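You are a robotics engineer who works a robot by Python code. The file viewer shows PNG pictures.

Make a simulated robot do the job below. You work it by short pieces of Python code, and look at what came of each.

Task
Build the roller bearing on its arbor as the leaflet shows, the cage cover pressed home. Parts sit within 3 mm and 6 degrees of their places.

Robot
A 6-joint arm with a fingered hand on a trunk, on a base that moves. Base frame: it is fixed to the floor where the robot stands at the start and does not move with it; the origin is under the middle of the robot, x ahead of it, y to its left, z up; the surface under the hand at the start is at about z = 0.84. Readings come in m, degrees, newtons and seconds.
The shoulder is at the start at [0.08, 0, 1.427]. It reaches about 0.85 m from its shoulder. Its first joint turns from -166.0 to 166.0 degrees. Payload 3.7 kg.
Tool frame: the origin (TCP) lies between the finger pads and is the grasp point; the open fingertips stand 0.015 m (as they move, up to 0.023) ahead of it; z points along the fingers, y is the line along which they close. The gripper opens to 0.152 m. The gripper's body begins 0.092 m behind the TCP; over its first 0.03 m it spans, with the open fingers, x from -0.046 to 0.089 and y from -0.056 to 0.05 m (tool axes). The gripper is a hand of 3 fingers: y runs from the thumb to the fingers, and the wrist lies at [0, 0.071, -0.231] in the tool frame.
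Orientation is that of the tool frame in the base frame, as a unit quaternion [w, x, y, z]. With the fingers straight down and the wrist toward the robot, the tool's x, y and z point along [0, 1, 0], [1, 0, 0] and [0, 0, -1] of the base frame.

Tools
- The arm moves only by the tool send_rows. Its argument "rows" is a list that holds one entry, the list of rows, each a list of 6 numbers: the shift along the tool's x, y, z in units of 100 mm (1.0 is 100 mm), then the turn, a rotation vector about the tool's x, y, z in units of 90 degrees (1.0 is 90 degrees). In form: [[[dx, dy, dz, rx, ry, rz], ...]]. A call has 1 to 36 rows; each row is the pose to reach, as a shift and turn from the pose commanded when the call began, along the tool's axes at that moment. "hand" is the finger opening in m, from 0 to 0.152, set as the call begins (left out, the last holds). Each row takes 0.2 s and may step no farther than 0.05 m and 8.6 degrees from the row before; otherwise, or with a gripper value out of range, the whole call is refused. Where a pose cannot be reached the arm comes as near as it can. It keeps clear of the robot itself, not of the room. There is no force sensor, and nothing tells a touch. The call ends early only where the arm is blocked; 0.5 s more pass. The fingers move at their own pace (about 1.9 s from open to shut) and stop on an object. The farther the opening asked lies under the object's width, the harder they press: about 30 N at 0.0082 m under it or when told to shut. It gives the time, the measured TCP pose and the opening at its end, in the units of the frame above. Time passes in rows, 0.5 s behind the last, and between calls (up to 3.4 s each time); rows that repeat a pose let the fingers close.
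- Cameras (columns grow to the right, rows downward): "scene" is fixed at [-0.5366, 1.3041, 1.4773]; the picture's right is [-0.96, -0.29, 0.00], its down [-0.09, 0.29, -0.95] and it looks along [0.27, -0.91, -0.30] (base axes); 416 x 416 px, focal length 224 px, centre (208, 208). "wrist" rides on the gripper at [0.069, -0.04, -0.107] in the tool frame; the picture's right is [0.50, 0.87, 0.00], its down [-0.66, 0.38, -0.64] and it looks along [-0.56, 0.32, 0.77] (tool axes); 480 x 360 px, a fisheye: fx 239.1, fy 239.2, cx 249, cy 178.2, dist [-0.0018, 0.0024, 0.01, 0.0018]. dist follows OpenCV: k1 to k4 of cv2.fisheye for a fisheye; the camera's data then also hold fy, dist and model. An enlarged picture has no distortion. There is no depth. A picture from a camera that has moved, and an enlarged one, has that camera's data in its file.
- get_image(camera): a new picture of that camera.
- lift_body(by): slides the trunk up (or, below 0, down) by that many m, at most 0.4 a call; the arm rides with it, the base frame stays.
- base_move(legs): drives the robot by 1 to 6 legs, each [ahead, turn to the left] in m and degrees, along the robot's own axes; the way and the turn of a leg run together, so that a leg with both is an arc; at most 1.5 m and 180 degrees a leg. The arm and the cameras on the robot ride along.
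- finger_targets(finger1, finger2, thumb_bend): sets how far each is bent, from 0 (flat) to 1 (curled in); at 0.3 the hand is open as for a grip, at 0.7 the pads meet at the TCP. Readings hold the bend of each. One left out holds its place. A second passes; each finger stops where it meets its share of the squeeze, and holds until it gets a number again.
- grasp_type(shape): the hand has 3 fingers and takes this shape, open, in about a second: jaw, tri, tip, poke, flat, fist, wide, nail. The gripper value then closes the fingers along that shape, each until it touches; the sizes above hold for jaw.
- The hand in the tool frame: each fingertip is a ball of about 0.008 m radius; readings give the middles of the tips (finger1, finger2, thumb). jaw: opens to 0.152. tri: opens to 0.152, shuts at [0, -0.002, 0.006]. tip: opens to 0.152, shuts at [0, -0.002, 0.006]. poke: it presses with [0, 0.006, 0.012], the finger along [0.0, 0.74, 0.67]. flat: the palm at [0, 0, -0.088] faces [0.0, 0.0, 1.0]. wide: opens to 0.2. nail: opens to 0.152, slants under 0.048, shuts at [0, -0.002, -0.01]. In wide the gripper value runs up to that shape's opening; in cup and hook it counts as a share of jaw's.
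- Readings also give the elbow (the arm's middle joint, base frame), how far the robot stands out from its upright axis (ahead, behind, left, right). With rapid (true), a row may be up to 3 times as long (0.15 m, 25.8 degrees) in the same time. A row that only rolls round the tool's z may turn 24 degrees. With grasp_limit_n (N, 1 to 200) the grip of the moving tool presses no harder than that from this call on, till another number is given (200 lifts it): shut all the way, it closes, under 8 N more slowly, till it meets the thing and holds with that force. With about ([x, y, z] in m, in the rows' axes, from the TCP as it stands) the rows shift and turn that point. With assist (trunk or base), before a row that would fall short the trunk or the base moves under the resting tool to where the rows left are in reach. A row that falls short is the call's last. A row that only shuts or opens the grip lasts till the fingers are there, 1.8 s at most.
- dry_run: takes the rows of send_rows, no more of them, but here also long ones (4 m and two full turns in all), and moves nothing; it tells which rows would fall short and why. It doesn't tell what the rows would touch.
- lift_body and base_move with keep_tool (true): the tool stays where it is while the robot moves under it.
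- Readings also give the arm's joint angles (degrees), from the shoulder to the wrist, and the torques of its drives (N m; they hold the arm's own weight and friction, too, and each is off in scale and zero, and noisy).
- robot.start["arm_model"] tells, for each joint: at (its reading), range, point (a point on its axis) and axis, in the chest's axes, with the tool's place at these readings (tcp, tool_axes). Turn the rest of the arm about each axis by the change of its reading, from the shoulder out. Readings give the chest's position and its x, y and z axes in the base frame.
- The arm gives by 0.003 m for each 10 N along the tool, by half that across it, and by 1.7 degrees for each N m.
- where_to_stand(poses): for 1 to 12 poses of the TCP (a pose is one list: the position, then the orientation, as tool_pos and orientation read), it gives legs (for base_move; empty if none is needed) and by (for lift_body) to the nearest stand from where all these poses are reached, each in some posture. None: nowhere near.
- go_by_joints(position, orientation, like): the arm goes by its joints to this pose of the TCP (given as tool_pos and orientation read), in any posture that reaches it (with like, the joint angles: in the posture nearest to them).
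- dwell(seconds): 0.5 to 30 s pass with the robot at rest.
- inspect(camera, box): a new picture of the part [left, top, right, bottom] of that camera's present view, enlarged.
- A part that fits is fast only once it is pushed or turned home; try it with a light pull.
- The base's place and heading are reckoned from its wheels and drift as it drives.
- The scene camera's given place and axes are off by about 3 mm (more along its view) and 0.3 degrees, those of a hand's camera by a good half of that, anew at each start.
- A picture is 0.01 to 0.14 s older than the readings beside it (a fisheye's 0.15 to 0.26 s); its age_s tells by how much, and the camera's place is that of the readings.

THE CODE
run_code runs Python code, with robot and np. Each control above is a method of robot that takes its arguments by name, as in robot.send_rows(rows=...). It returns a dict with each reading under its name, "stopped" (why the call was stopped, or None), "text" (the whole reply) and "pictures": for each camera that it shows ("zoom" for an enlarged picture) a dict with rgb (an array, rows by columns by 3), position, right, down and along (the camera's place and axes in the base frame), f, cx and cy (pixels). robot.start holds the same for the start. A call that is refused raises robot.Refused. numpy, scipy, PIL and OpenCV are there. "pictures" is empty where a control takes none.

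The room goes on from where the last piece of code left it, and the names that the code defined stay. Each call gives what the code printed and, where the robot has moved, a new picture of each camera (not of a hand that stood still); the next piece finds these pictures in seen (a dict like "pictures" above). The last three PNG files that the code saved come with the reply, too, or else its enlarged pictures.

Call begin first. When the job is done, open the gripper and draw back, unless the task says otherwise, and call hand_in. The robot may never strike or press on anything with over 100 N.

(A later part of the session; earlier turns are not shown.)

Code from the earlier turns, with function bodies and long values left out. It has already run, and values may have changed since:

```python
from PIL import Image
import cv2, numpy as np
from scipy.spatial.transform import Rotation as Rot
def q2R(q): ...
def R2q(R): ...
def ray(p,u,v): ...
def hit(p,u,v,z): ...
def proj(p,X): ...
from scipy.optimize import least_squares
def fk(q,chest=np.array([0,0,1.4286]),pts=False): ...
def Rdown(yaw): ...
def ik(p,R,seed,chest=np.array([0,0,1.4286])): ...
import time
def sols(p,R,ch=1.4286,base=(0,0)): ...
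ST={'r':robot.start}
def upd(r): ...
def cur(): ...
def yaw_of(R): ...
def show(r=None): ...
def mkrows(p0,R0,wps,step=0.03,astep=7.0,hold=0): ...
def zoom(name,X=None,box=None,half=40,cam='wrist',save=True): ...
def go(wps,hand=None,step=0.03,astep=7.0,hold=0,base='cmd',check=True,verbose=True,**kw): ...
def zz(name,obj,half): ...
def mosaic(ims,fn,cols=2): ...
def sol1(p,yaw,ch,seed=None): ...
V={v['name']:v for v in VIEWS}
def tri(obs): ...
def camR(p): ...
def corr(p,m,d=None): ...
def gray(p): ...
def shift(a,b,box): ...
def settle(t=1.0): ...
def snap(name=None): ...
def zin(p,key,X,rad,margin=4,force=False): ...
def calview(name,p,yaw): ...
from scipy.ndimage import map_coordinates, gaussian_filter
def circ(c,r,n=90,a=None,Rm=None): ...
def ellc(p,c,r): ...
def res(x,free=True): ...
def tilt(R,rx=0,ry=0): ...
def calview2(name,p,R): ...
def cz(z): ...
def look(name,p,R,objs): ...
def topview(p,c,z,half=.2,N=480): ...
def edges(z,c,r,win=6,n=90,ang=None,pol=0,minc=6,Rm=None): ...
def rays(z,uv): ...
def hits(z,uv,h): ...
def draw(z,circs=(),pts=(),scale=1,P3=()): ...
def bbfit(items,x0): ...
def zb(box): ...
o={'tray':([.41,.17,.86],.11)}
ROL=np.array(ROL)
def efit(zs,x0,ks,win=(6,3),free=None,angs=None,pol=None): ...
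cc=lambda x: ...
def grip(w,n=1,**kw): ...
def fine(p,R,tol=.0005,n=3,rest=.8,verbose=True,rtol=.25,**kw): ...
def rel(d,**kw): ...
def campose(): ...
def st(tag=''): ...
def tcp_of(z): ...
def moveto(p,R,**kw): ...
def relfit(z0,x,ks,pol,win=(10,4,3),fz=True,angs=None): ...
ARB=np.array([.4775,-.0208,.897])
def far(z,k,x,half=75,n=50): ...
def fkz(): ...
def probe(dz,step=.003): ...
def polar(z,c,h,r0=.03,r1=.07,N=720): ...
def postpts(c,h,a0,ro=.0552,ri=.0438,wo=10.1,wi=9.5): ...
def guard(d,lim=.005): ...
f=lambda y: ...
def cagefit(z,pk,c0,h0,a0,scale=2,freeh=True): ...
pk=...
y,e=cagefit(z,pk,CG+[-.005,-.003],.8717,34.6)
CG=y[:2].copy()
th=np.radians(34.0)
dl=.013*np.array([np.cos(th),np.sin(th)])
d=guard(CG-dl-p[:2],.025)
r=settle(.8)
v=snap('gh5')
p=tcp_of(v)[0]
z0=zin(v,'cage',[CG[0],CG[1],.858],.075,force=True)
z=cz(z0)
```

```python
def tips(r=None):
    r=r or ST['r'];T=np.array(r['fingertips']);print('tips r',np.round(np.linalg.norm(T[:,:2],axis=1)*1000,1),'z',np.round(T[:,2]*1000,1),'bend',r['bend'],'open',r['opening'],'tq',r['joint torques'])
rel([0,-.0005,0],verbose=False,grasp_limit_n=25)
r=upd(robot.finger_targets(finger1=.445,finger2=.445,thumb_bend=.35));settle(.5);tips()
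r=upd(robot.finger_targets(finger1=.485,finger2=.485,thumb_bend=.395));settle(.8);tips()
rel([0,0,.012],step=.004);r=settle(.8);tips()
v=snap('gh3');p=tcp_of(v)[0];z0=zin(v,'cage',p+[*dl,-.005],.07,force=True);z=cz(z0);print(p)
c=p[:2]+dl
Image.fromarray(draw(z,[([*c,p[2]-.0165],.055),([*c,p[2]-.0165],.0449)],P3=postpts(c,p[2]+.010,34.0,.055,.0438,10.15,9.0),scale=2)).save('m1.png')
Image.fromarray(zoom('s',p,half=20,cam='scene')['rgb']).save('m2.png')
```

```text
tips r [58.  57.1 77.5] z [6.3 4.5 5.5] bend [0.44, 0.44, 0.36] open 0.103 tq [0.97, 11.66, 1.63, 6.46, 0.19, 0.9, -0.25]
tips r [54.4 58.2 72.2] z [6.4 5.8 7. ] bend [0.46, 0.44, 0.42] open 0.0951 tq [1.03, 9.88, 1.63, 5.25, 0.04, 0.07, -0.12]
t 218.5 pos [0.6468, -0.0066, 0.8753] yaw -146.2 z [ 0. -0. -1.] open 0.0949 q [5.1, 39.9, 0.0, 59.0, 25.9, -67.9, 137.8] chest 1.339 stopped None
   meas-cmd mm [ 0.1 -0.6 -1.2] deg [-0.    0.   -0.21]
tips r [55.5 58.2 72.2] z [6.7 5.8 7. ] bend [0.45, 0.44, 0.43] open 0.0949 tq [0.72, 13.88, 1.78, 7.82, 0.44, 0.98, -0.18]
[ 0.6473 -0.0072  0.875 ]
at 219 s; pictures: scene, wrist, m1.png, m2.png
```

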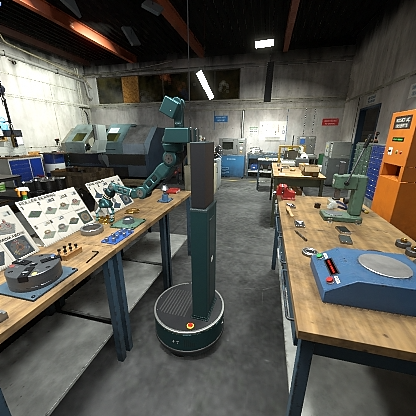

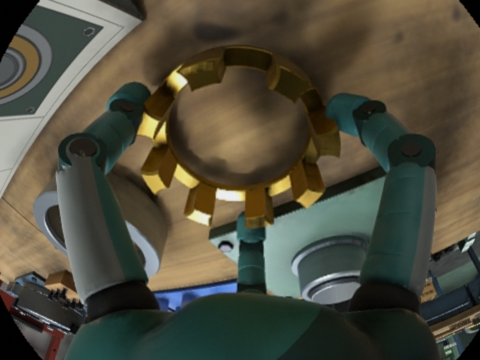

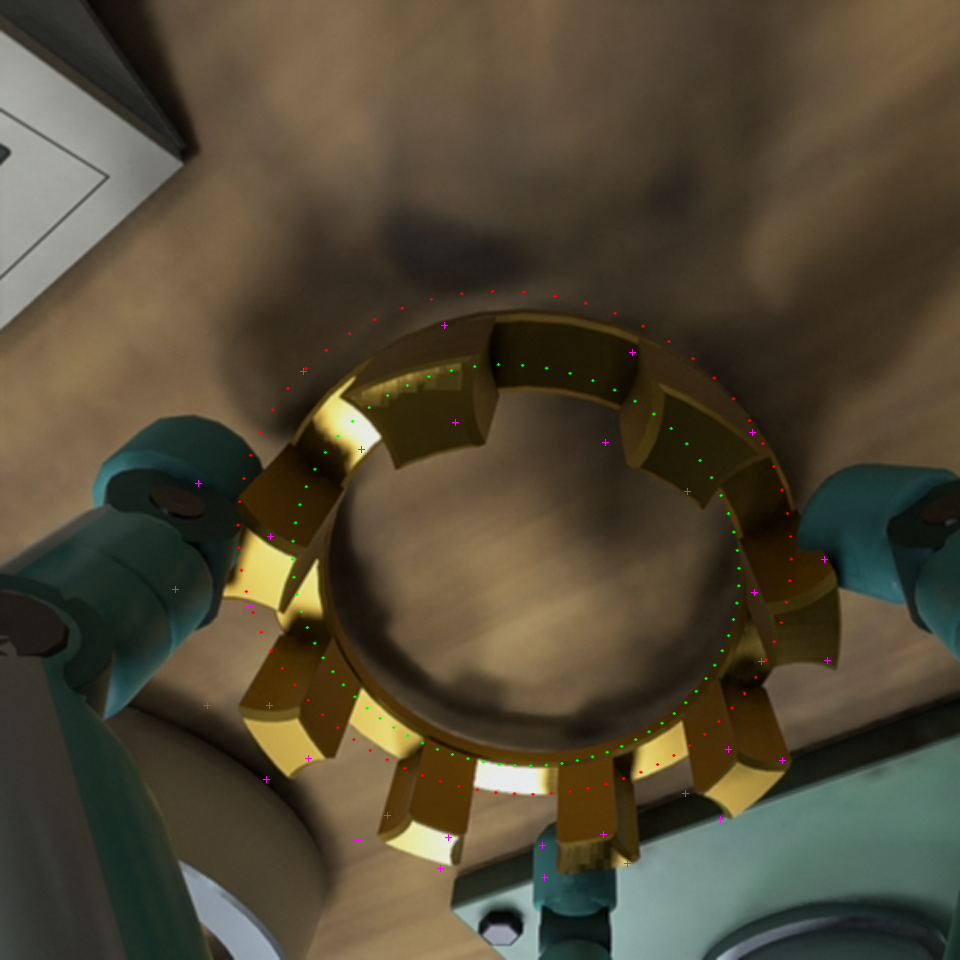

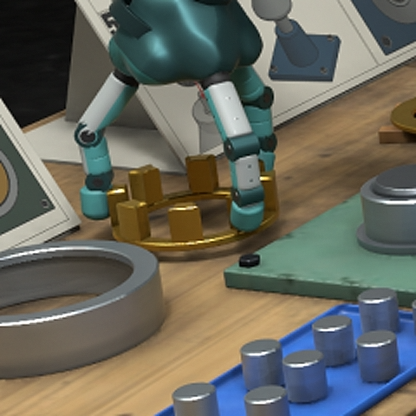

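```python
def cagepts(y):
    P=postpts([0,0],0,y[3],.055,.0438,10.15,9.0)
    return P@Rot.from_rotvec(np.radians([y[4],y[5],0])).as_matrix().T+y[:3]
def cagefit6(z,pk,y0,scale=2):
    pk=np.array(pk,float)/scale;y=np.array(y0,float)
    for it in range(5):
        U=proj(z,cagepts(y));idx=[np.linalg.norm(U-q,axis=1).argmin() for q in pk]
        s=least_squares(lambda y:(proj(z,cagepts(y))[idx]-pk).ravel(),y,x_scale=[1e-3]*3+[1]*3,loss='soft_l1');y=s.x
    return y,s.fun.std()
pk=[(343,395),(478,349),(655,380),(768,455),(835,570),(837,668),(790,762),(733,818),(638,860),(557,873),(459,866),(379,835),(290,778),(240,708),(224,597),(396,468),(485,444),(630,464),(707,507),(775,668),(283,612),(335,758),(697,793),(467,833),(557,843)]
y,e=cagefit6(z,pk,[c[0]-.002,c[1]-.002,p[2]+.01,34,0,0]);print(y,e,(y[:3]-p)*1000)
def cagedraw(z,y,extra=(),scale=2):
    Rm=Rot.from_rotvec(np.radians([y[4],y[5],0])).as_matrix();b=y[:3]+Rm@[0,0,-.0265]
    return draw(z,[(b,.055,Rm),(b,.0449,Rm)]+list(extra),P3=cagepts(y),scale=scale)
Image.fromarray(cagedraw(z,y)).save('m1.png')
```

```text
[ 0.6534 -0.0014  0.8815 33.7599 -0.4486 -0.4283] 1.0023718387599678 [6.0801 5.817  6.4896]
at 219 s; pictures: m1.png
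```

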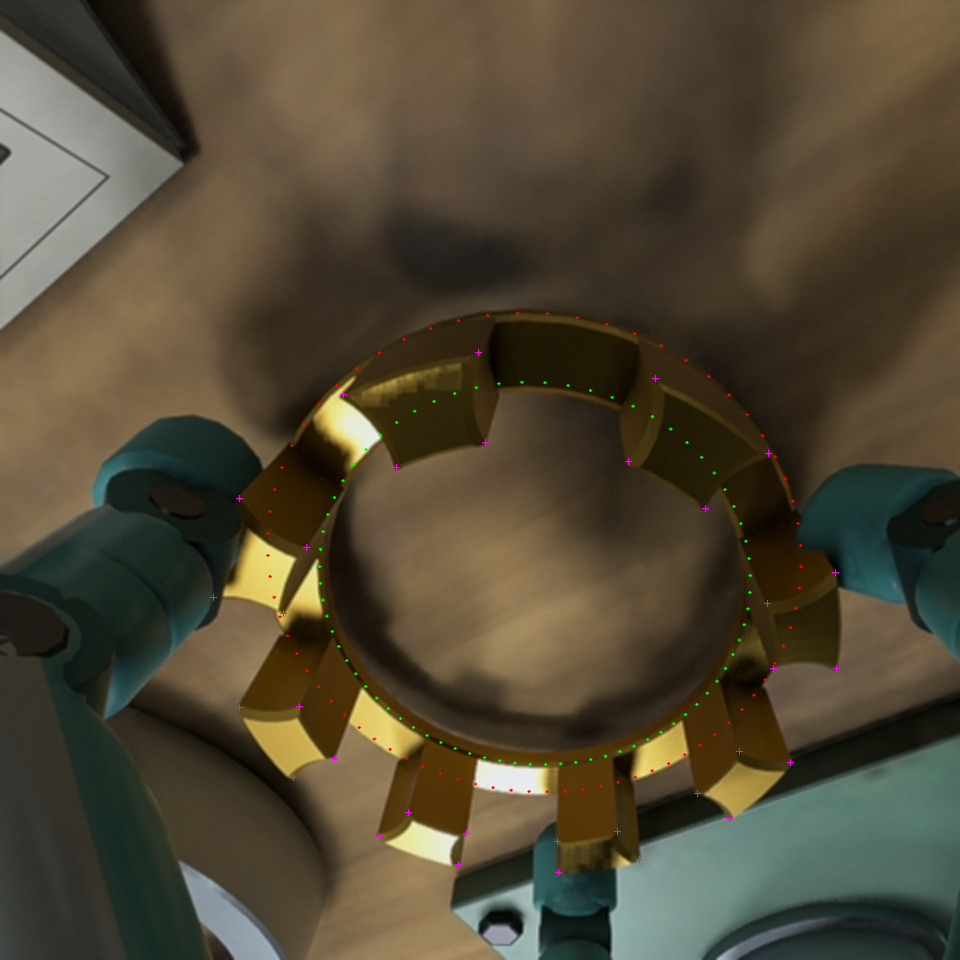

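```python
off=Rot.from_euler('z',-8.9,degrees=True).as_matrix()@(y[:3]-p);print(off)
go((ST['cmd'][0]+[0,0,.075],ST['cmd'][1]),step=.012,verbose=False);tips()
T=np.array([ARB[0]-off[0]-.001,ARB[1]-off[1],.951])
go([(T,Rdown(205.1)),(T-[0,0,.02],Rdown(205.1))],step=.015);settle(1);tips()
v=snap('ga');p=tcp_of(v)[0];z0=zin(v,'cage',p+off-[0,0,.015],.068,force=True);z=cz(z0);print(p)
yy=np.r_[p+off,24.9,0,0]
xr,e,n=relfit(z0,[ARB[0],ARB[1],.8913,.0363,.8913,.031,.897,.0262],[0,2],{0:0,2:0},win=(8,4,3));print(xr,e,n)
Image.fromarray(cagedraw(z,yy,cc(xr))).save('m1.png')
```

```text
[0.0069 0.0048 0.0065]
tips r [55.5 58.2 72.2] z [6.7 5.8 7. ] bend [0.45, 0.44, 0.43] open 0.0949 tq [1.22, 13.53, 1.68, 7.52, 0.46, 0.95, -0.13]
t 224.2 pos [0.4704, -0.0245, 0.9293] yaw -154.8 z [-0.0015 -0.0061 -1.    ] open 0.0948 q [9.4, 12.9, 0.0, 118.2, 21.3, -96.0, 154.5] chest 1.339 stopped None
   meas-cmd mm [ 0.8  1.1 -1.7] deg [-0.35  0.09  0.06]
tips r [55.5 58.2 70.6] z [6.7 5.8 7.3] bend [0.45, 0.44, 0.43] open 0.0948 tq [1.04, 8.19, 1.99, 6.77, 0.27, 1.11, -0.2]
[ 0.4698 -0.025   0.9286]
[ 0.4762 -0.021   0.8905  0.0363  0.8905  0.031   0.8962  0.0262] 0.267 151
at 225 s; pictures: scene, wrist, m1.png
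```

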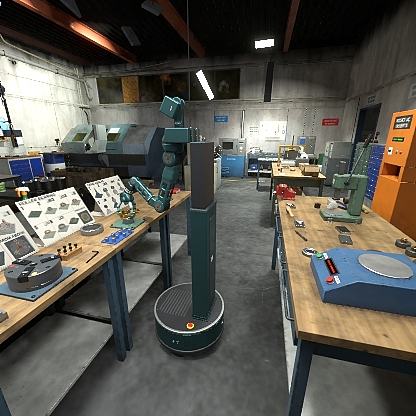

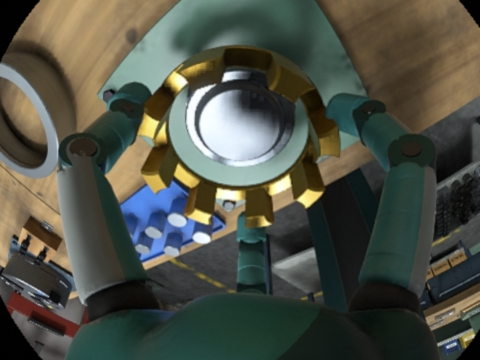

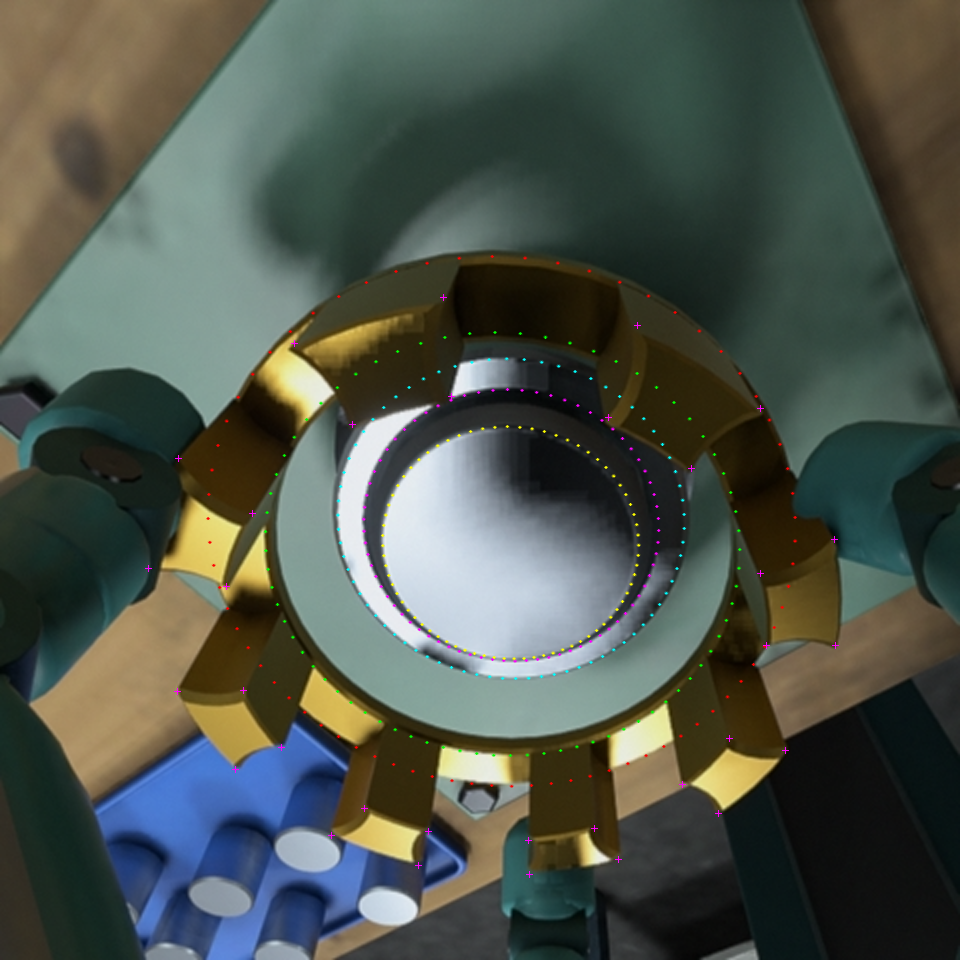

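```python
rel([-.0005,-.0008,-.04],step=.006);settle(.8);tips()
v=snap('ga');p=tcp_of(v)[0];z0=zin(v,'cage',p+off-[0,0,.01],.066,force=True);z=cz(z0);print(p)
yy=np.r_[p+off,24.9,0,0]
xr,e,n=relfit(z0,[ARB[0],ARB[1],.8913,.0363,.8913,.031,.897,.0262],[0,2],{0:0,2:0},win=(8,4,3));print(xr,e,n,(xr[:2]-yy[:2])*1000)
Image.fromarray(cagedraw(z,yy,cc(xr))).save('m1.png')
```

```text
t 227.1 pos [0.4707, -0.0272, 0.8899] yaw -154.8 z [-0.0015 -0.0061 -1.    ] open 0.0948 q [9.7, 9.6, 0.0, 113.1, 21.3, -88.3, 151.2] chest 1.339 stopped None
   meas-cmd mm [ 1.6 -0.8 -1.1] deg [-0.35  0.09  0.06]
tips r [55.5 58.2 70.6] z [6.7 5.8 7.3] bend [0.45, 0.44, 0.43] open 0.0948 tq [1.05, 7.68, 1.69, 7.21, 0.32, 1.11, -0.16]
[ 0.4704 -0.0273  0.8904]
[ 0.4773 -0.0213  0.8916  0.0363  0.8916  0.031   0.8973  0.0262] 0.161 171 [0.0352 1.2279]
at 228 s; pictures: scene, wrist, m1.png
```

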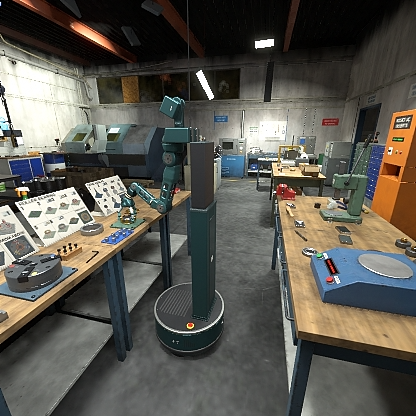

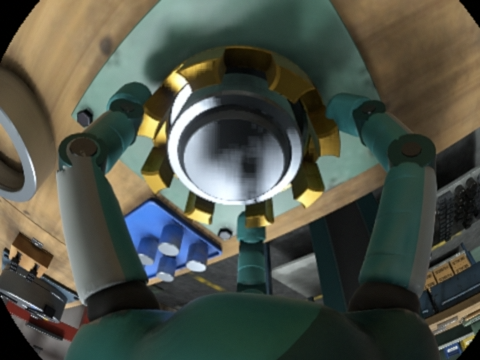

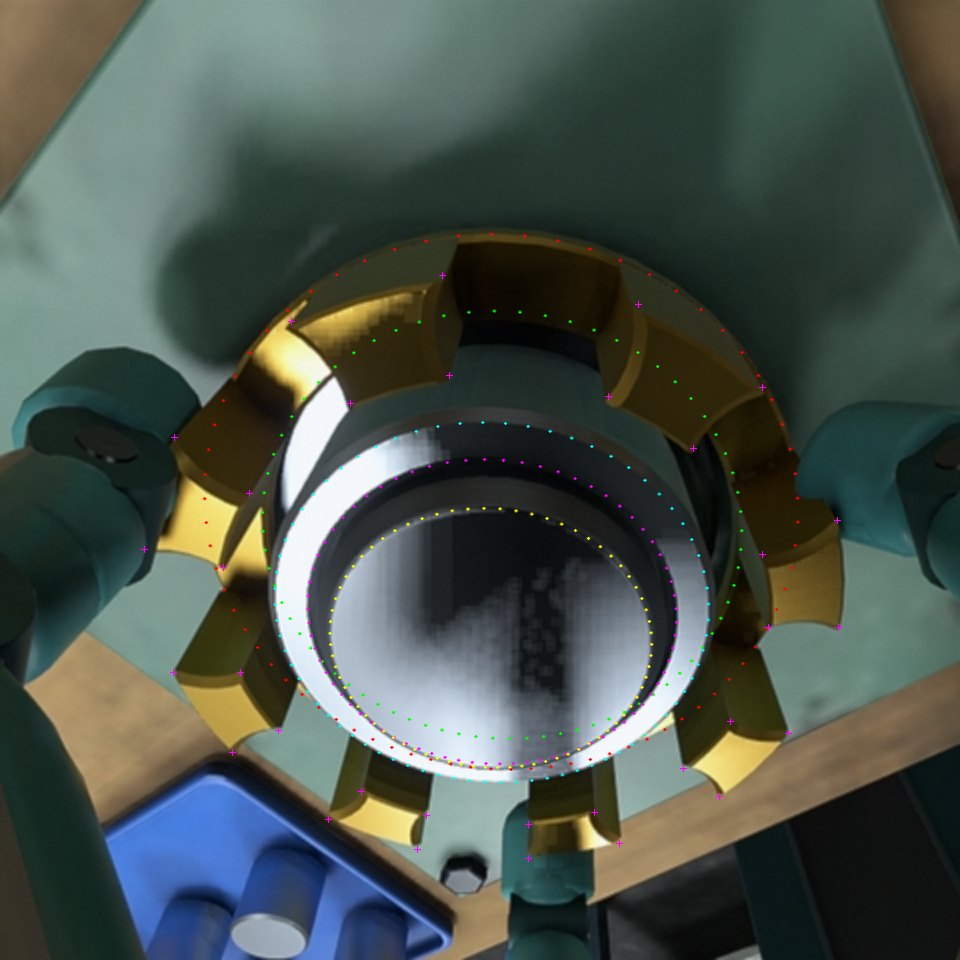

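```python
rel([0,.0011,-.003],step=.003,verbose=False);settle(.5)
for i in range(5): probe(-.002)
tips()
v=snap('ga');p=tcp_of(v)[0];z0=zin(v,'cage',p+off-[0,0,.01],.066,force=True);z=cz(z0);print(p)
yy=np.r_[p+off,24.9,0,0]
xr,e,n=relfit(z0,[ARB[0],ARB[1],.8913,.0363,.8913,.031,.897,.0262],[0,2],{0:0,2:0},win=(8,4,3));print(xr,e,n,(xr[:3]-yy[:3])*1000)
Image.fromarray(cagedraw(z,yy,cc(xr))).save('m1.png')
```

```text
cmd z 0.8860 meas-cmd [ 1.5  1.1 -1. ] fk-cmd [ 1.4  1.3 -1. ] tq [1.14, 7.31, 1.87, 7.09, 0.34, 1.11, -0.15] open 0.0948 None
cmd z 0.8840 meas-cmd [ 2.2  1.  -0.4] fk-cmd [ 0.9  0.5 -0.6] tq [0.91, 7.37, 1.81, 7.34, 0.36, 1.1, -0.15] open 0.0948 None
cmd z 0.8820 meas-cmd [ 1.1 -0.3 -1. ] fk-cmd [ 1.   0.4 -0.9] tq [0.68, 7.48, 1.83, 7.11, 0.38, 1.07, -0.16] open 0.0948 None
cmd z 0.8800 meas-cmd [ 2.2 -1.4 -0.1] fk-cmd [ 0.8 -0.2  0.2] tq [0.99, 6.85, 2.19, 6.54, 0.2, 0.67, -0.12] open 0.0952 None
cmd z 0.8780 meas-cmd [0.3 0.4 1. ] fk-cmd [1.2 0.5 0.9] tq [0.61, 5.77, 1.72, 5.59, 0.43, 0.36, -0.13] open 0.0952 None
tips r [55.5 58.2 70.6] z [6.7 5.8 7.3] bend [0.45, 0.44, 0.43] open 0.0952 tq [0.61, 5.77, 1.72, 5.59, 0.43, 0.36, -0.13]
[ 0.4698 -0.0255  0.8792]
[ 0.4765 -0.0207  0.8912  0.0363  0.8912  0.031   0.8969  0.0262] 0.14 173 [-0.2258 -0.0187  5.5434]
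at 235 s; pictures: scene, wrist, m1.png
```

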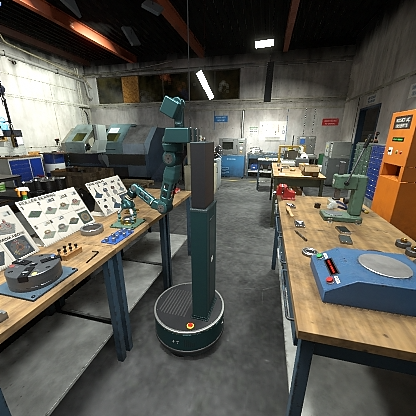

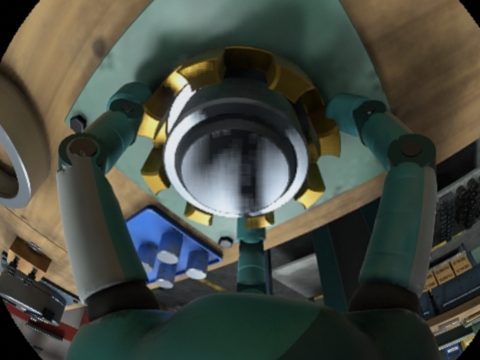

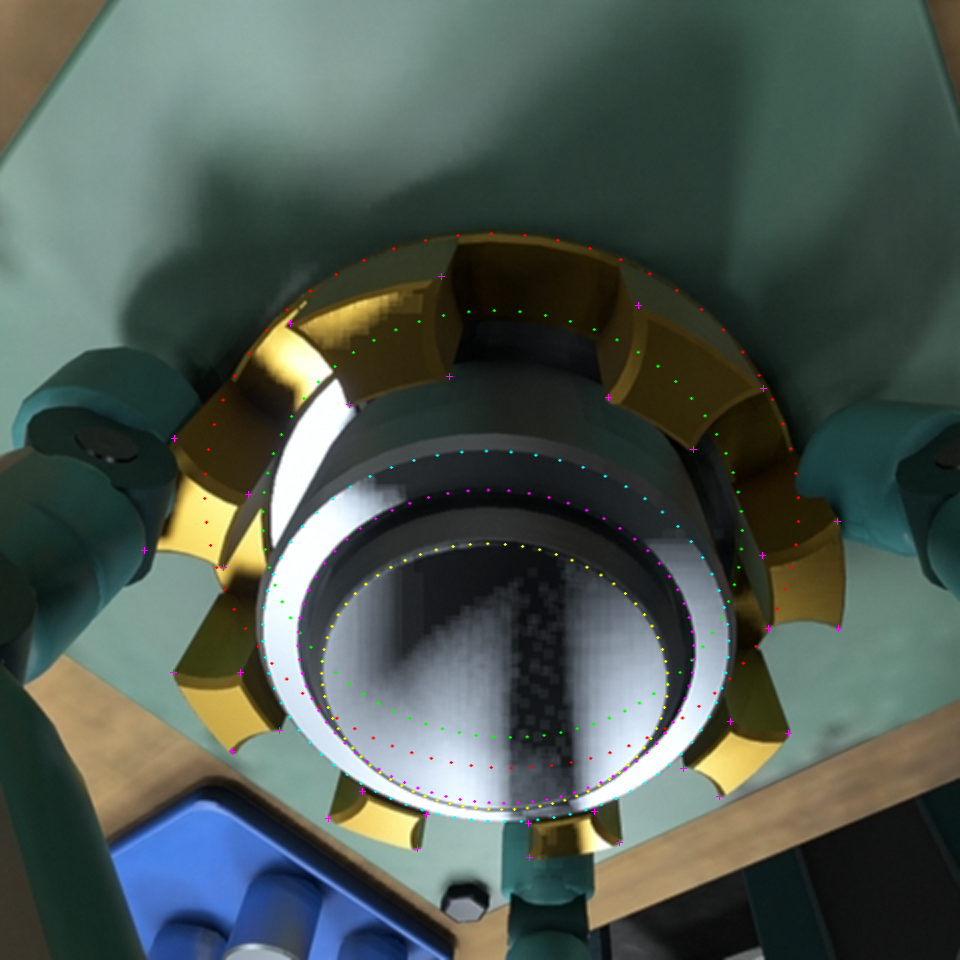

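```python
rel([0,0,.0015],verbose=False)
r=upd(robot.finger_targets(finger1=.40,finger2=.40,thumb_bend=.30));settle(.6);tips()
rel([0,0,.05],step=.015,verbose=False)
r=upd(robot.grasp_type(shape='jaw'));settle(.3);print(r['shape'],r['opening'])
o={'cage':(ARB-[0,0,.02],.064)}
look('p1',[.465,-.02,.965],tilt(Rdown(205),-12,-28),o)
look('p2',[.478,-.02,.935],Rdown(205),o)
mosaic([cagedraw(cz(V[n]['z']['cage']),np.r_[ARB[:2],.8857,24.9,0,0]) for n in('p1','p2')],'m1.png',2)
```

```text
tips r [63.6 65.  84.2] z [5.8 6.4 6.2] bend [0.4, 0.4, 0.31] open 0.1144 tq [0.9, 6.11, 1.85, 5.34, 0.12, 0.69, -0.16]
Traceback (most recent call last):
  File "code54", line 5, in <module>
    r=upd(robot.grasp_type(shape='jaw'));settle(.3);print(r['shape'],r['opening'])
                                         ~~~~~~^^^^
  File "code17", line 8, in settle
    return upd(robot.dwell(seconds=t))
               ~~~~~~~~~~~^^^^^^^^^^^
Refused: 0.3 is not a number from 0.5 to 30
at 239 s; pictures: scene, wrist
```

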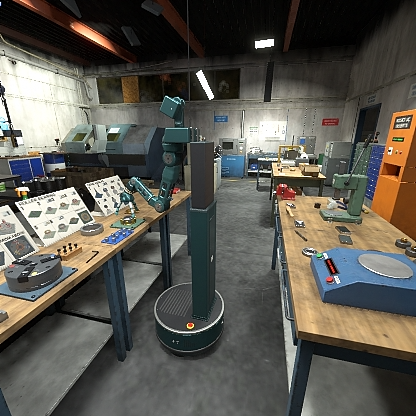

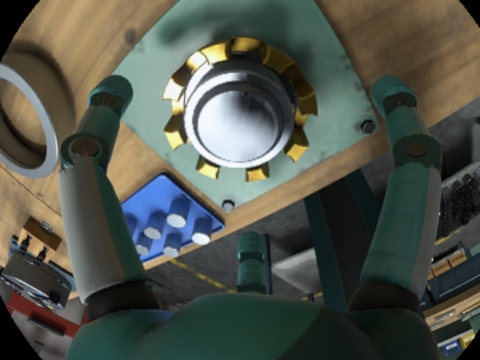

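```python
o={'cage':(ARB-[0,0,.02],.064)}
look('p2',[.478,-.02,.935],Rdown(205),o)
look('p1',[.465,-.02,.965],tilt(Rdown(205),-12,-28),o)
RING=[ARB[0],ARB[1],.8913,.0363,.8913,.031,.897,.0262]
ims=[]
for n in('p1','p2'):
    z0=V[n]['z']['cage'];xr,e,k=relfit(z0,RING,[0,2],{0:0,2:0},win=(8,4,3));print(xr,e,k)
    ims.append(cagedraw(cz(z0),np.r_[xr[:2],xr[2]-.0055,24.9,0,0],cc(xr)))
mosaic(ims,'m1.png',2)
```

```text
p2 ['cage'] [ 0.0009  0.0001 -0.0007]
p1 ['cage'] [ 0.0015 -0.0003 -0.001 ]
[ 0.4775 -0.0209  0.8911  0.0363  0.8911  0.031   0.8968  0.0262] 0.049 171
[ 0.477  -0.0215  0.8912  0.0363  0.8912  0.031   0.8969  0.0262] 0.141 157
at 243 s; pictures: scene, wrist, m1.png
```

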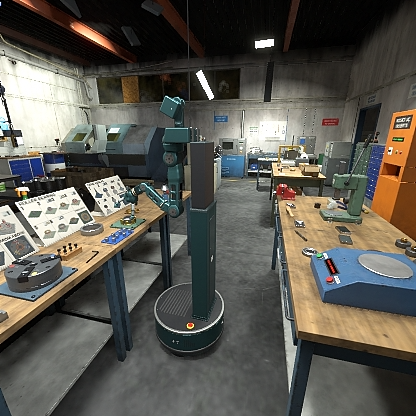

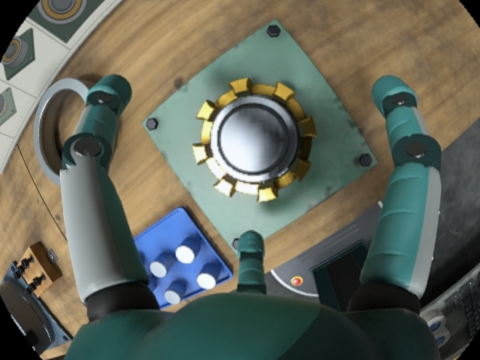

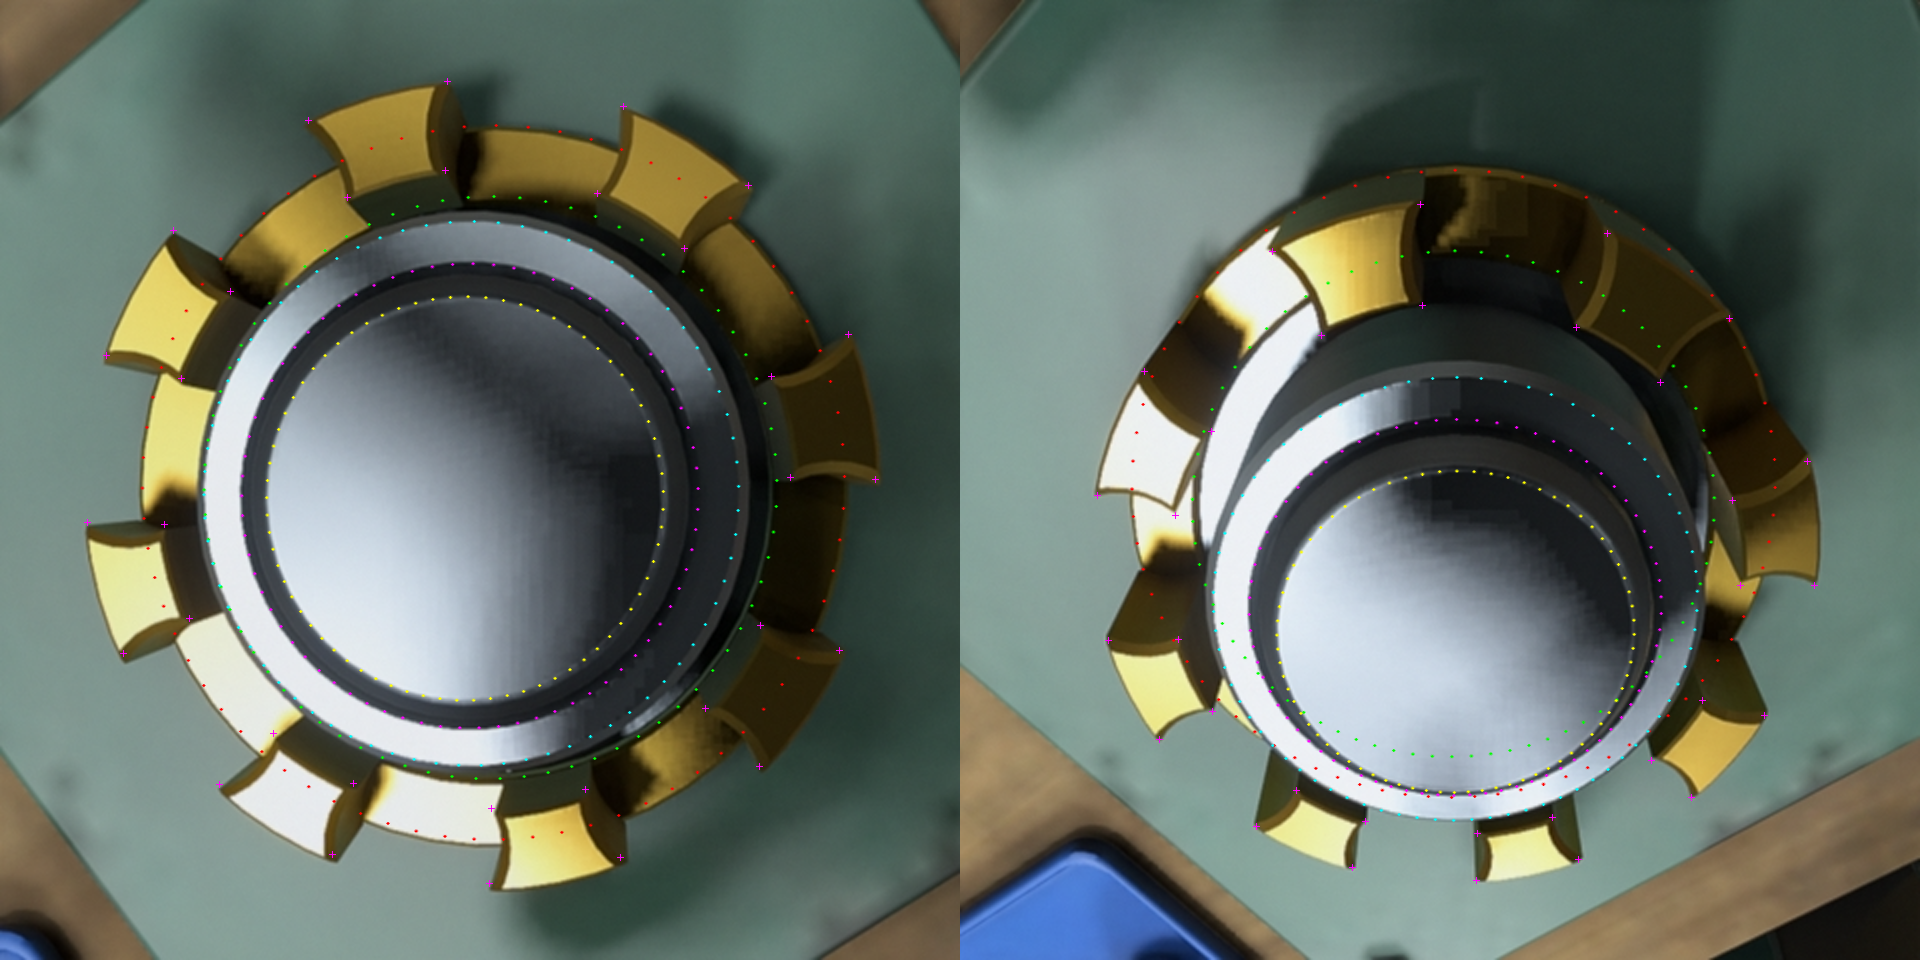

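```python
PA=2.4+45*np.arange(8);RP=.0496
PSI=[182.4,227.4,272.4,197.4,242.4,287.4,212.4,257.4]
def pocket(k,c=None,a0=0): 
    c=ARB if c is None else c
    a=np.radians(PA[k]+a0);return np.array([c[0]+RP*np.cos(a),c[1]+RP*np.sin(a)])
for ch in(1.43,1.46):
    print(ch)
    for k in range(8):
        print(k,PSI[k],[sol1([*pocket(k),h],PSI[k],ch) for h in(.902,.95)])
    for i in (0,1,6,7):
        print('roller',i,[(y,sol1([*ROL[i,:2],.872],y,ch) is not None) for y in range(200,320,15)])
```

```text
1.43
0 182.4 [None, None]
1 227.4 [[5, 15, 88, 32, -78, 127], [5, 16, 96, 31, -86, 132]]
2 272.4 [[6, 18, 84, 41, -104, 91], [6, 19, 92, 43, -111, 98]]
3 197.4 [[2, 0, 107, 13, -69, 161], [2, 2, 116, 12, -80, 163]]
4 242.4 [[15, 5, 101, 39, -95, 110], [15, 7, 109, 40, -103, 116]]
5 287.4 [None, None]
6 212.4 [[18, 10, 94, 30, -78, 131], [18, 12, 103, 30, -87, 136]]
7 257.4 [[16, 24, 73, 40, -98, 92], [16, 25, 82, 42, -106, 99]]
roller 0 [(200, False), (215, False), (230, True), (245, True), (260, True), (275, True), (290, True), (305, True)]
roller 1 [(200, False), (215, False), (230, True), (245, True), (260, True), (275, True), (290, True), (305, True)]
roller 6 [(200, False), (215, True), (230, True), (245, True), (260, True), (275, True), (290, True), (305, True)]
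roller 7 [(200, False), (215, True), (230, True), (245, True), (260, True), (275, True), (290, True), (305, True)]
1.46
0 182.4 [None, None]
1 227.4 [[5, 15, 81, 33, -72, 124], [5, 15, 91, 31, -81, 129]]
2 272.4 [[6, 18, 77, 40, -99, 87], [6, 18, 87, 42, -107, 94]]
3 197.4 [[2, -1, 102, 14, -63, 159], [2, 0, 111, 13, -73, 161]]
4 242.4 [[15, 5, 95, 39, -90, 106], [15, 6, 104, 39, -98, 112]]
5 287.4 [None, None]
6 212.4 [[18, 10, 88, 31, -73, 127], [18, 11, 98, 30, -81, 133]]
7 257.4 [[16, 25, 66, 40, -93, 87], [16, 24, 77, 41, -101, 94]]
roller 0 [(200, False), (215, False), (230, True), (245, True), (260, True), (275, True), (290, True), (305, True)]
roller 1 [(200, False), (215, False), (230, True), (245, True), (260, True), (275, True), (290, True), (305, True)]
roller 6 [(200, False), (215, True), (230, True), (245, True), (260, True), (275, True), (290, True), (305, True)]
roller 7 [(200, False), (215, True), (230, True), (245, True), (260, True), (275, True), (290, True), (305, True)]
at 243 s; pictures: none, as the robot has not moved
```

```python
go(([.46,.05,.95],Rdown(235)),verbose=False)
p_before=cur()[0];ch0=ST['r']['chest position'][2]
r=upd(robot.lift_body(by=0.12));r=settle(.6);show()
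ST['cmd']=(ST['cmd'][0]+[0,0,0.12],ST['cmd'][1]);print((cur()[0]-ST['cmd'][0])*1000)
grip(.06)
go([([.43,.13,.97],Rdown(245)),([.4141,.1145,.90],Rdown(245))],step=.025);settle(1)
v=snap('rh');p=tcp_of(v)[0];z0=zin(v,'r',[.4141,.1145,.862],.022,force=True);z=cz(z0);print(p)
x,e,n=relfit(z0,[.4141,.1145,.871,.0108],[0],{0:0},win=(25,8,3),fz=False);print(x,e,n)
Image.fromarray(draw(z,cc(x)+[([x[0],x[1],.870],.0118),([x[0],x[1],.844],.0118)],scale=2)).save('m1.png')
```

```text
t 247.8 pos [0.4588, 0.0493, 1.0682] yaw -124.9 z [ 0. -0. -1.] open 0.1513 q [1.4, 16.4, 0.0, 118.6, 34.2, -107.0, 142.0] chest 1.456 stopped None
[-1.2 -0.7 -1.8]
t 252.3 pos [0.4143, 0.1131, 0.8999] yaw -114.8 z [ 0. -0. -1.] open 0.0597 q [-9.1, 1.4, 0.0, 99.2, 33.2, -77.6, 123.5] chest 1.456 stopped None
   meas-cmd mm [ 0.2 -1.4 -0.1] deg [0.   0.   0.18]
[0.4138 0.112  0.8999]
[0.4157 0.1134 0.871  0.0108] 0.032 68
at 253 s; pictures: scene, wrist, m1.png
```

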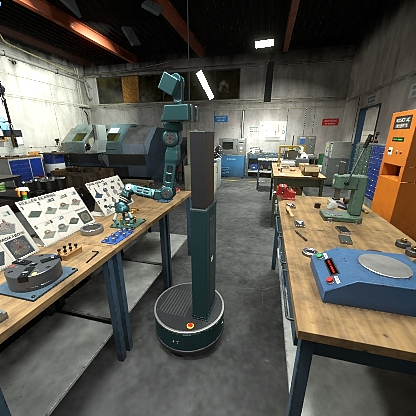

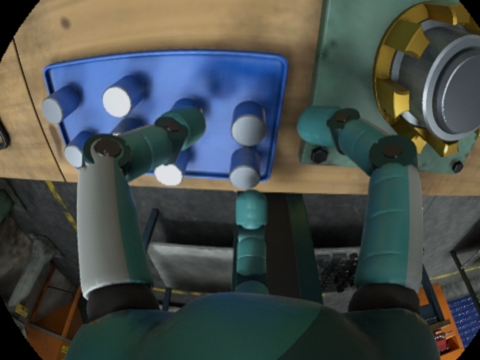

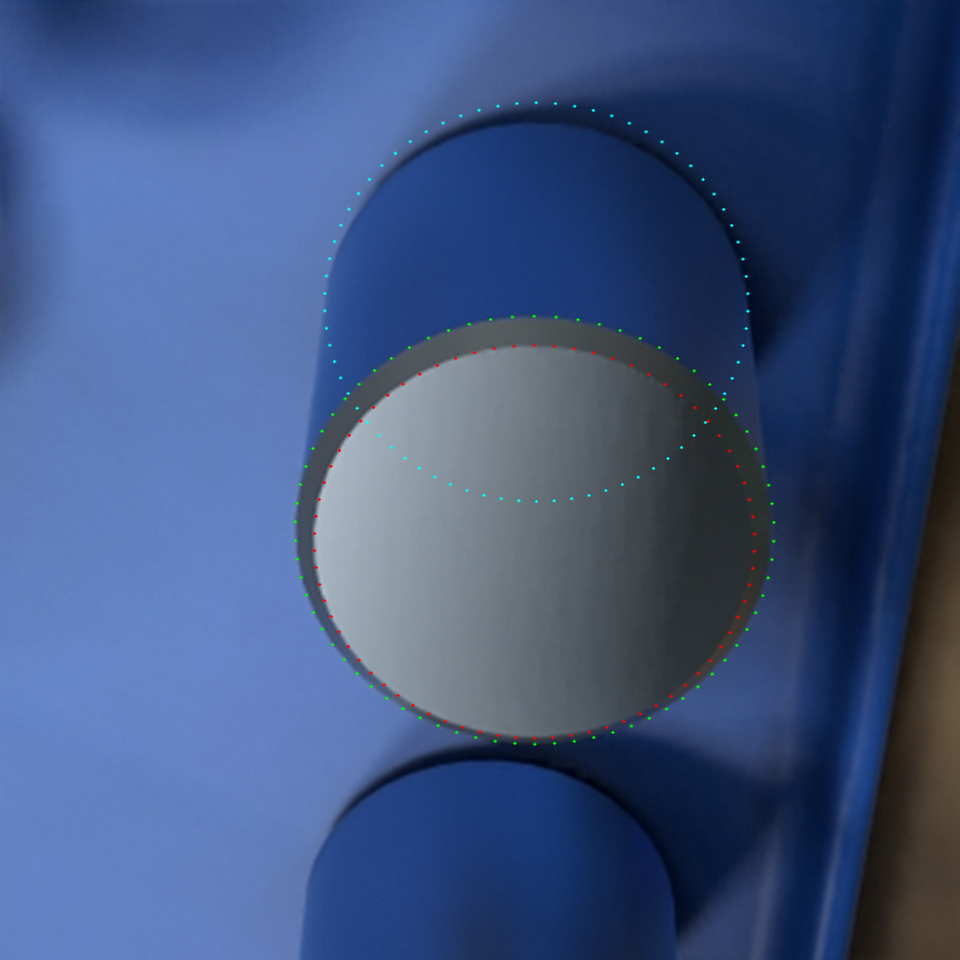

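```python
ROLXY=np.array([[.4288,.268],[.3852,.2598],[.4328,.2044],[.3976,.2106],[.4142,.161],[.373,.173],[.415,.114],[.375,.114]])
def clear(i,psi,left):
    m=1
    for k in range(3):
        a=np.radians(psi+60+120*k);u=np.array([np.cos(a),np.sin(a)])
        for j in left:
            if j!=i:
                for rho,rr in((.0255,.010),(.035,.008)):
                    m=min(m,np.linalg.norm(ROLXY[i]+rho*u-ROLXY[j])-.0118-rr)
    return m*1000
left=list(range(8))
for i in (6,7,4,5,2,3,0,1):
    print(i,[(y,int(clear(i,y,left))) for y in range(225,300,10)]);left.remove(i)
def score_circ(z,circs,n=60,ang=None):
    if '_g' not in z:
        im=z['rgb'].astype(float)
        z['_g']=(np.stack([gaussian_filter(im[...,k],1.5,order=(0,1)) for k in range(3)]),np.stack([gaussian_filter(im[...,k],1.5,order=(1,0)) for k in range(3)]))
    gx,gy=z['_g'];s=0;H,Wd=gx.shape[1:]
    for c,r in circs:
        a=np.linspace(0,2*np.pi,n,endpoint=False)
        uv=proj(z,circ(c,r,a=a));t=np.roll(uv,-1,0)-np.roll(uv,1,0);t/=np.linalg.norm(t,axis=1)[:,None]
        i=np.clip(np.round(uv[:,1]-.5).astype(int),0,H-1);j=np.clip(np.round(uv[:,0]-.5).astype(int),0,Wd-1)
        g=np.linalg.norm(gx[:,i,j]*t[:,1]-gy[:,i,j]*t[:,0],axis=0)
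        s+=np.minimum(g,4).mean()
    return s
def findroller(z0,c,h,rng=.004,fz=False):
    z=cz(z0);best=None;c=np.array(c[:2],float)
    for rg,stp in((rng,.0004),(.0004,.0001)):
        g=np.arange(-rg,rg+1e-9,stp);best=None
        for dx in g:
            for dy in g:
                sc=score_circ(z,[([c[0]+dx,c[1]+dy,h],.0108),([c[0]+dx,c[1]+dy,h-.001],.0118)])
                if best is None or sc>best[0]:best=(sc,dx,dy)
        c=c+best[1:]
    x,e,n=relfit(z0,[c[0],c[1],h,.0108,h-.001,.0118],[0,1],{},win=(3,2.5),fz=fz)
    return x,e,n,round(best[0],1)
t=time.time();print(findroller(z0,[.4141,.1145],.871),findroller(z0,[.4141,.1145],.871,fz=True),time.time()-t)
```

```text
6 [(225, -8), (235, -13), (245, -13), (255, -8), (265, -7), (275, -7), (285, -4), (295, 0)]
7 [(225, 6), (235, 6), (245, 8), (255, 7), (265, 4), (275, 4), (285, 6), (295, 10)]
4 [(225, -11), (235, -8), (245, -7), (255, -6), (265, -2), (275, 0), (285, -2), (295, -1)]
5 [(225, -6), (235, -9), (245, -8), (255, -3), (265, 1), (275, 7), (285, 11), (295, 16)]
2 [(225, -16), (235, -16), (245, -10), (255, -5), (265, 0), (275, 3), (285, 7), (295, 7)]
3 [(225, 13), (235, 11), (245, 10), (255, 6), (265, 1), (275, -2), (285, -4), (295, -2)]
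0 [(225, 0), (235, -5), (245, -9), (255, -9), (265, -6), (275, 0), (285, 5), (295, 9)]
1 [(225, 1000), (235, 1000), (245, 1000), (255, 1000), (265, 1000), (275, 1000), (285, 1000), (295, 1000)]
(array([0.4157, 0.1134, 0.871 , 0.0108, 0.87  , 0.0118]), 0.06, 147, np.float64(7.5)) (array([0.4152, 0.1134, 0.8702, 0.0108, 0.8692, 0.0118]), 0.02, 145, np.float64(7.5)) 0.9769489765167236
at 253 s; pictures: none, as the robot has not moved
```

```python
left=list(range(8));ORDER=[]
while left:
    c=[(min(clear(i,y,left),8)-abs(y-245)*.02,i,y) for i in left for y in range(225,301,5)]
    sc,i,y=max(c);ORDER.append((i,y));print(i,y,round(clear(i,y,left),1),sol1([*ROLXY[i],.872],y,1.456),sol1([*ROLXY[i],.95],y,1.456));left.remove(i)
```

```text
7 245 9.0 [-11, -5, 100, 33, -72, 122] [-11, -3, 116, 32, -87, 131]
6 235 8.0 [-11, 0, 95, 29, -67, 131] [-11, 1, 110, 27, -82, 139]
1 260 10.5 [-33, 9, 84, 31, -67, 127] [-33, 10, 100, 28, -81, 136]
0 245 18.7 [-33, 14, 77, 24, -58, 141] [-33, 14, 93, 21, -74, 148]
2 275 3.5 [-20, 15, 76, 39, -81, 102] [-20, 15, 92, 38, -94, 113]
3 260 7.1 [-25, 6, 87, 34, -72, 120] [-25, 7, 103, 32, -86, 129]
5 240 8.4 [-23, -3, 98, 25, -64, 139] [-23, -2, 114, 23, -79, 146]
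4 245 1000 [-18, 3, 91, 31, -68, 128] [-18, 5, 107, 28, -83, 136]
at 253 s; pictures: none, as the robot has not moved
```

```python
def seeroller(c,h,rng=.004,fz=True,name='r'):
    v=snap(name);p=tcp_of(v)[0]
    if c is None: c=p[:2];h=p[2]+h
    z0=zin(v,'r',[c[0],c[1],h-.004],.019,force=True)
    x,e,n,sc=findroller(z0,c,h,rng,fz)
    return x,p,z0,(e,n,sc)
def pick(i,psi):
    R=Rdown(psi);c=ROLXY[i]
    go([([c[0],c[1],.935],R),([c[0],c[1],.898],R)],hand=.034,step=.025,verbose=False,grasp_limit_n=15);settle(.8)
    x,p,z0,q=seeroller(c,.8705,rng=.005,fz=False);print('hover',(x[:3]-p)*1000,q,x[:3],ST['r']['opening'])
    assert q[0]<.2 and q[2]>4.5
    im1=draw(cz(z0),cc(x))
    d=guard(x[:2]-p[:2],.006)
    rel([d[0],d[1],-.006],step=.006,verbose=False)
    rel([0,0,-.016],step=.006,verbose=False);settle(.7)
    x,p,z0,q=seeroller(x[:2],.8705,rng=.003);print('low',(x[:3]-p)*1000,q,x[:3])
    im2=draw(cz(z0),cc(x))
    assert q[0]<.25
    d=guard(x[:3]-p+[0,0,.002],.006)   # roller top 2 mm under the TCP
    rel(d,verbose=False,check=False)
    r=grip(.014,n=3);settle(.5);tips()
    rel([0,0,.012],step=.004,verbose=False,check=False);settle(.6);tips()
    x,p,z0,q=seeroller(None,-.002,rng=.003);print('held',(x[:3]-p)*1000,q)
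    im3=draw(cz(z0),cc(x)+[([x[0],x[1],x[2]-.0245],.0118)])
    mosaic([im1,im2,im3],'m1.png',3)
    return x[:3]-p
rel([0,0,.03],verbose=False)
held=pick(*ORDER[0])
```

```text
hover [ -0.3414  -0.1778 -27.8387] (0.021, 142, np.float64(7.5)) [0.3732 0.1148 0.8705] 0.0348
low [-0.5404  0.4713 -5.2978] (0.033, 160, np.float64(7.6)) [0.3751 0.1148 0.8695]
tips r [17.2 17.4 17.8] z [5.7 5.9 6.4] bend [0.65, 0.65, 0.65] open 0.0203 tq [1.02, 3.37, 1.87, 5.8, 0.31, 0.5, -0.15]
tips r [17.3 17.4 17.5] z [4.3 5.9 6. ] bend [0.66, 0.66, 0.64] open 0.0204 tq [0.75, 3.67, 1.95, 6.21, 0.37, 0.54, -0.13]
held [-0.7226 -0.6585 -2.2226] (0.025, 117, np.float64(6.7))
at 262 s; pictures: scene, wrist, m1.png
```

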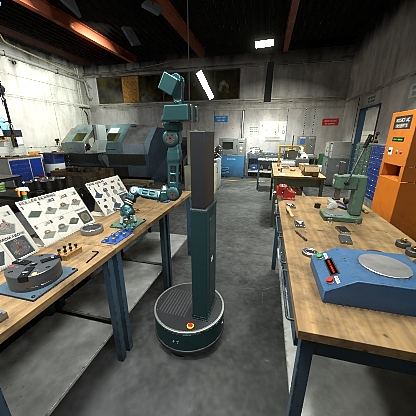

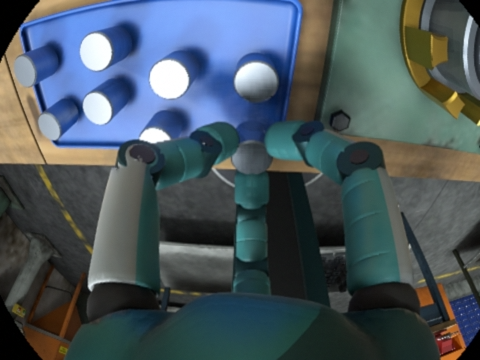

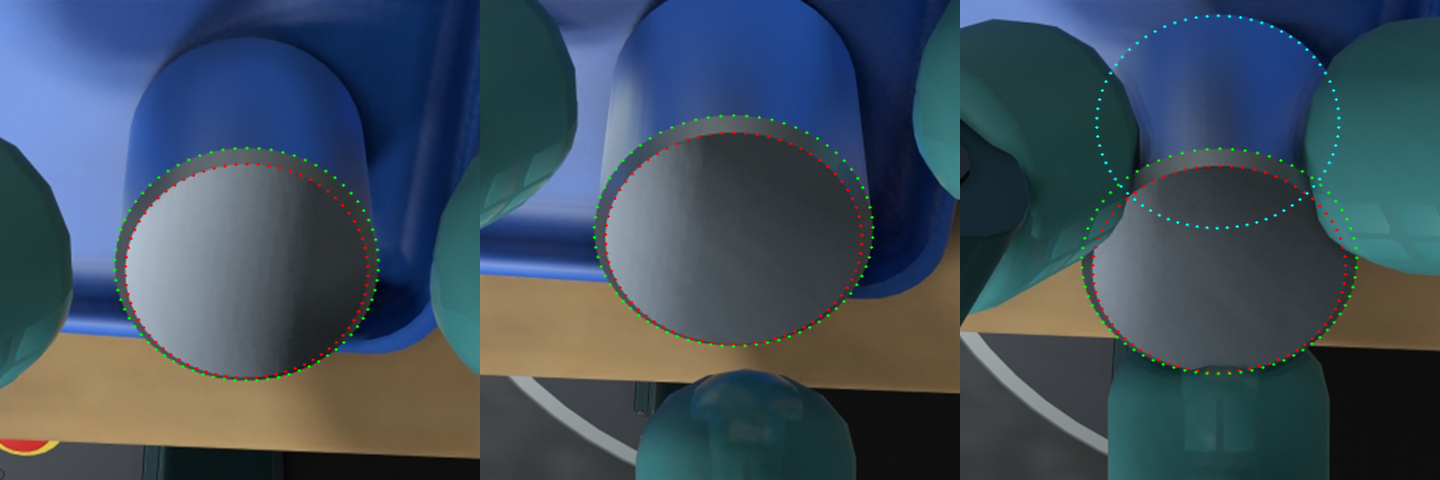

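```python
def seeplace(k,heldz,name='pl',a0=0):
    v=snap(name);p=tcp_of(v)[0]
    za=zin(v,'ring',[ARB[0],ARB[1],.888],.058,force=True)
    xr,e,n=relfit(za,RING,[0,2],{},win=(9,4,2.5))
    zr=zin(v,'r',p+[0,0,-.012],.024,force=True)
    x,e2,n2,sc=findroller(zr,p[:2],p[2]+heldz,.002,True)
    tgt=pocket(k,xr,a0)
    y=np.r_[xr[:2],xr[2]-.0055,24.9+a0,0,0]
    ex=[([*tgt,xr[2]-.007],.0124),([x[0],x[1],x[2]-.0245],.0118),(x[:3],.0108)]
    ims=[cagedraw(cz(za),y,cc(xr)+ex[:1],scale=1.5),cagedraw(cz(zr),y,ex,scale=1.5)]
    info=dict(d=tgt-x[:2],gap=x[2]-.0255-(xr[2]-.0055),p=p,xr=xr,x=x,q=(e,n,e2,n2,sc),ims=ims,za=za,zr=zr)
    print('pocket-roller mm',np.round(info['d']*1000,2),'bottom over post top %.1f'%(info['gap']*1000),'held',np.round((x[:3]-p)*1000,1),'ring',xr[:3],info['q'])
    return info
def carry(k,psi):
    R=Rdown(psi);c=pocket(k)
    go([(np.r_[ST['cmd'][0][:2],.945],ST['cmd'][1]),([c[0],c[1],.945],R),([c[0],c[1],.924],R)],step=.02,verbose=False);settle(.9)
carry(1,PSI[1]);tips()
I=seeplace(1,held[2]);mosaic(I['ims'],'m1.png',2)
```

```text
tips r [17.3 17.4 17.1] z [4.3 5.9 4.3] bend [0.66, 0.66, 0.64] open 0.0204 tq [1.11, 7.56, 1.76, 6.04, 0.37, 0.54, -0.17]
pocket-roller mm [0.34 1.3 ] bottom over post top 8.3 held [-0.8 -0.4 -2.1] ring [ 0.4768 -0.0207  0.892 ] (0.177, 87, 0.037, 111, np.float64(6.7))
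at 267 s; pictures: scene, wrist, m1.png
```

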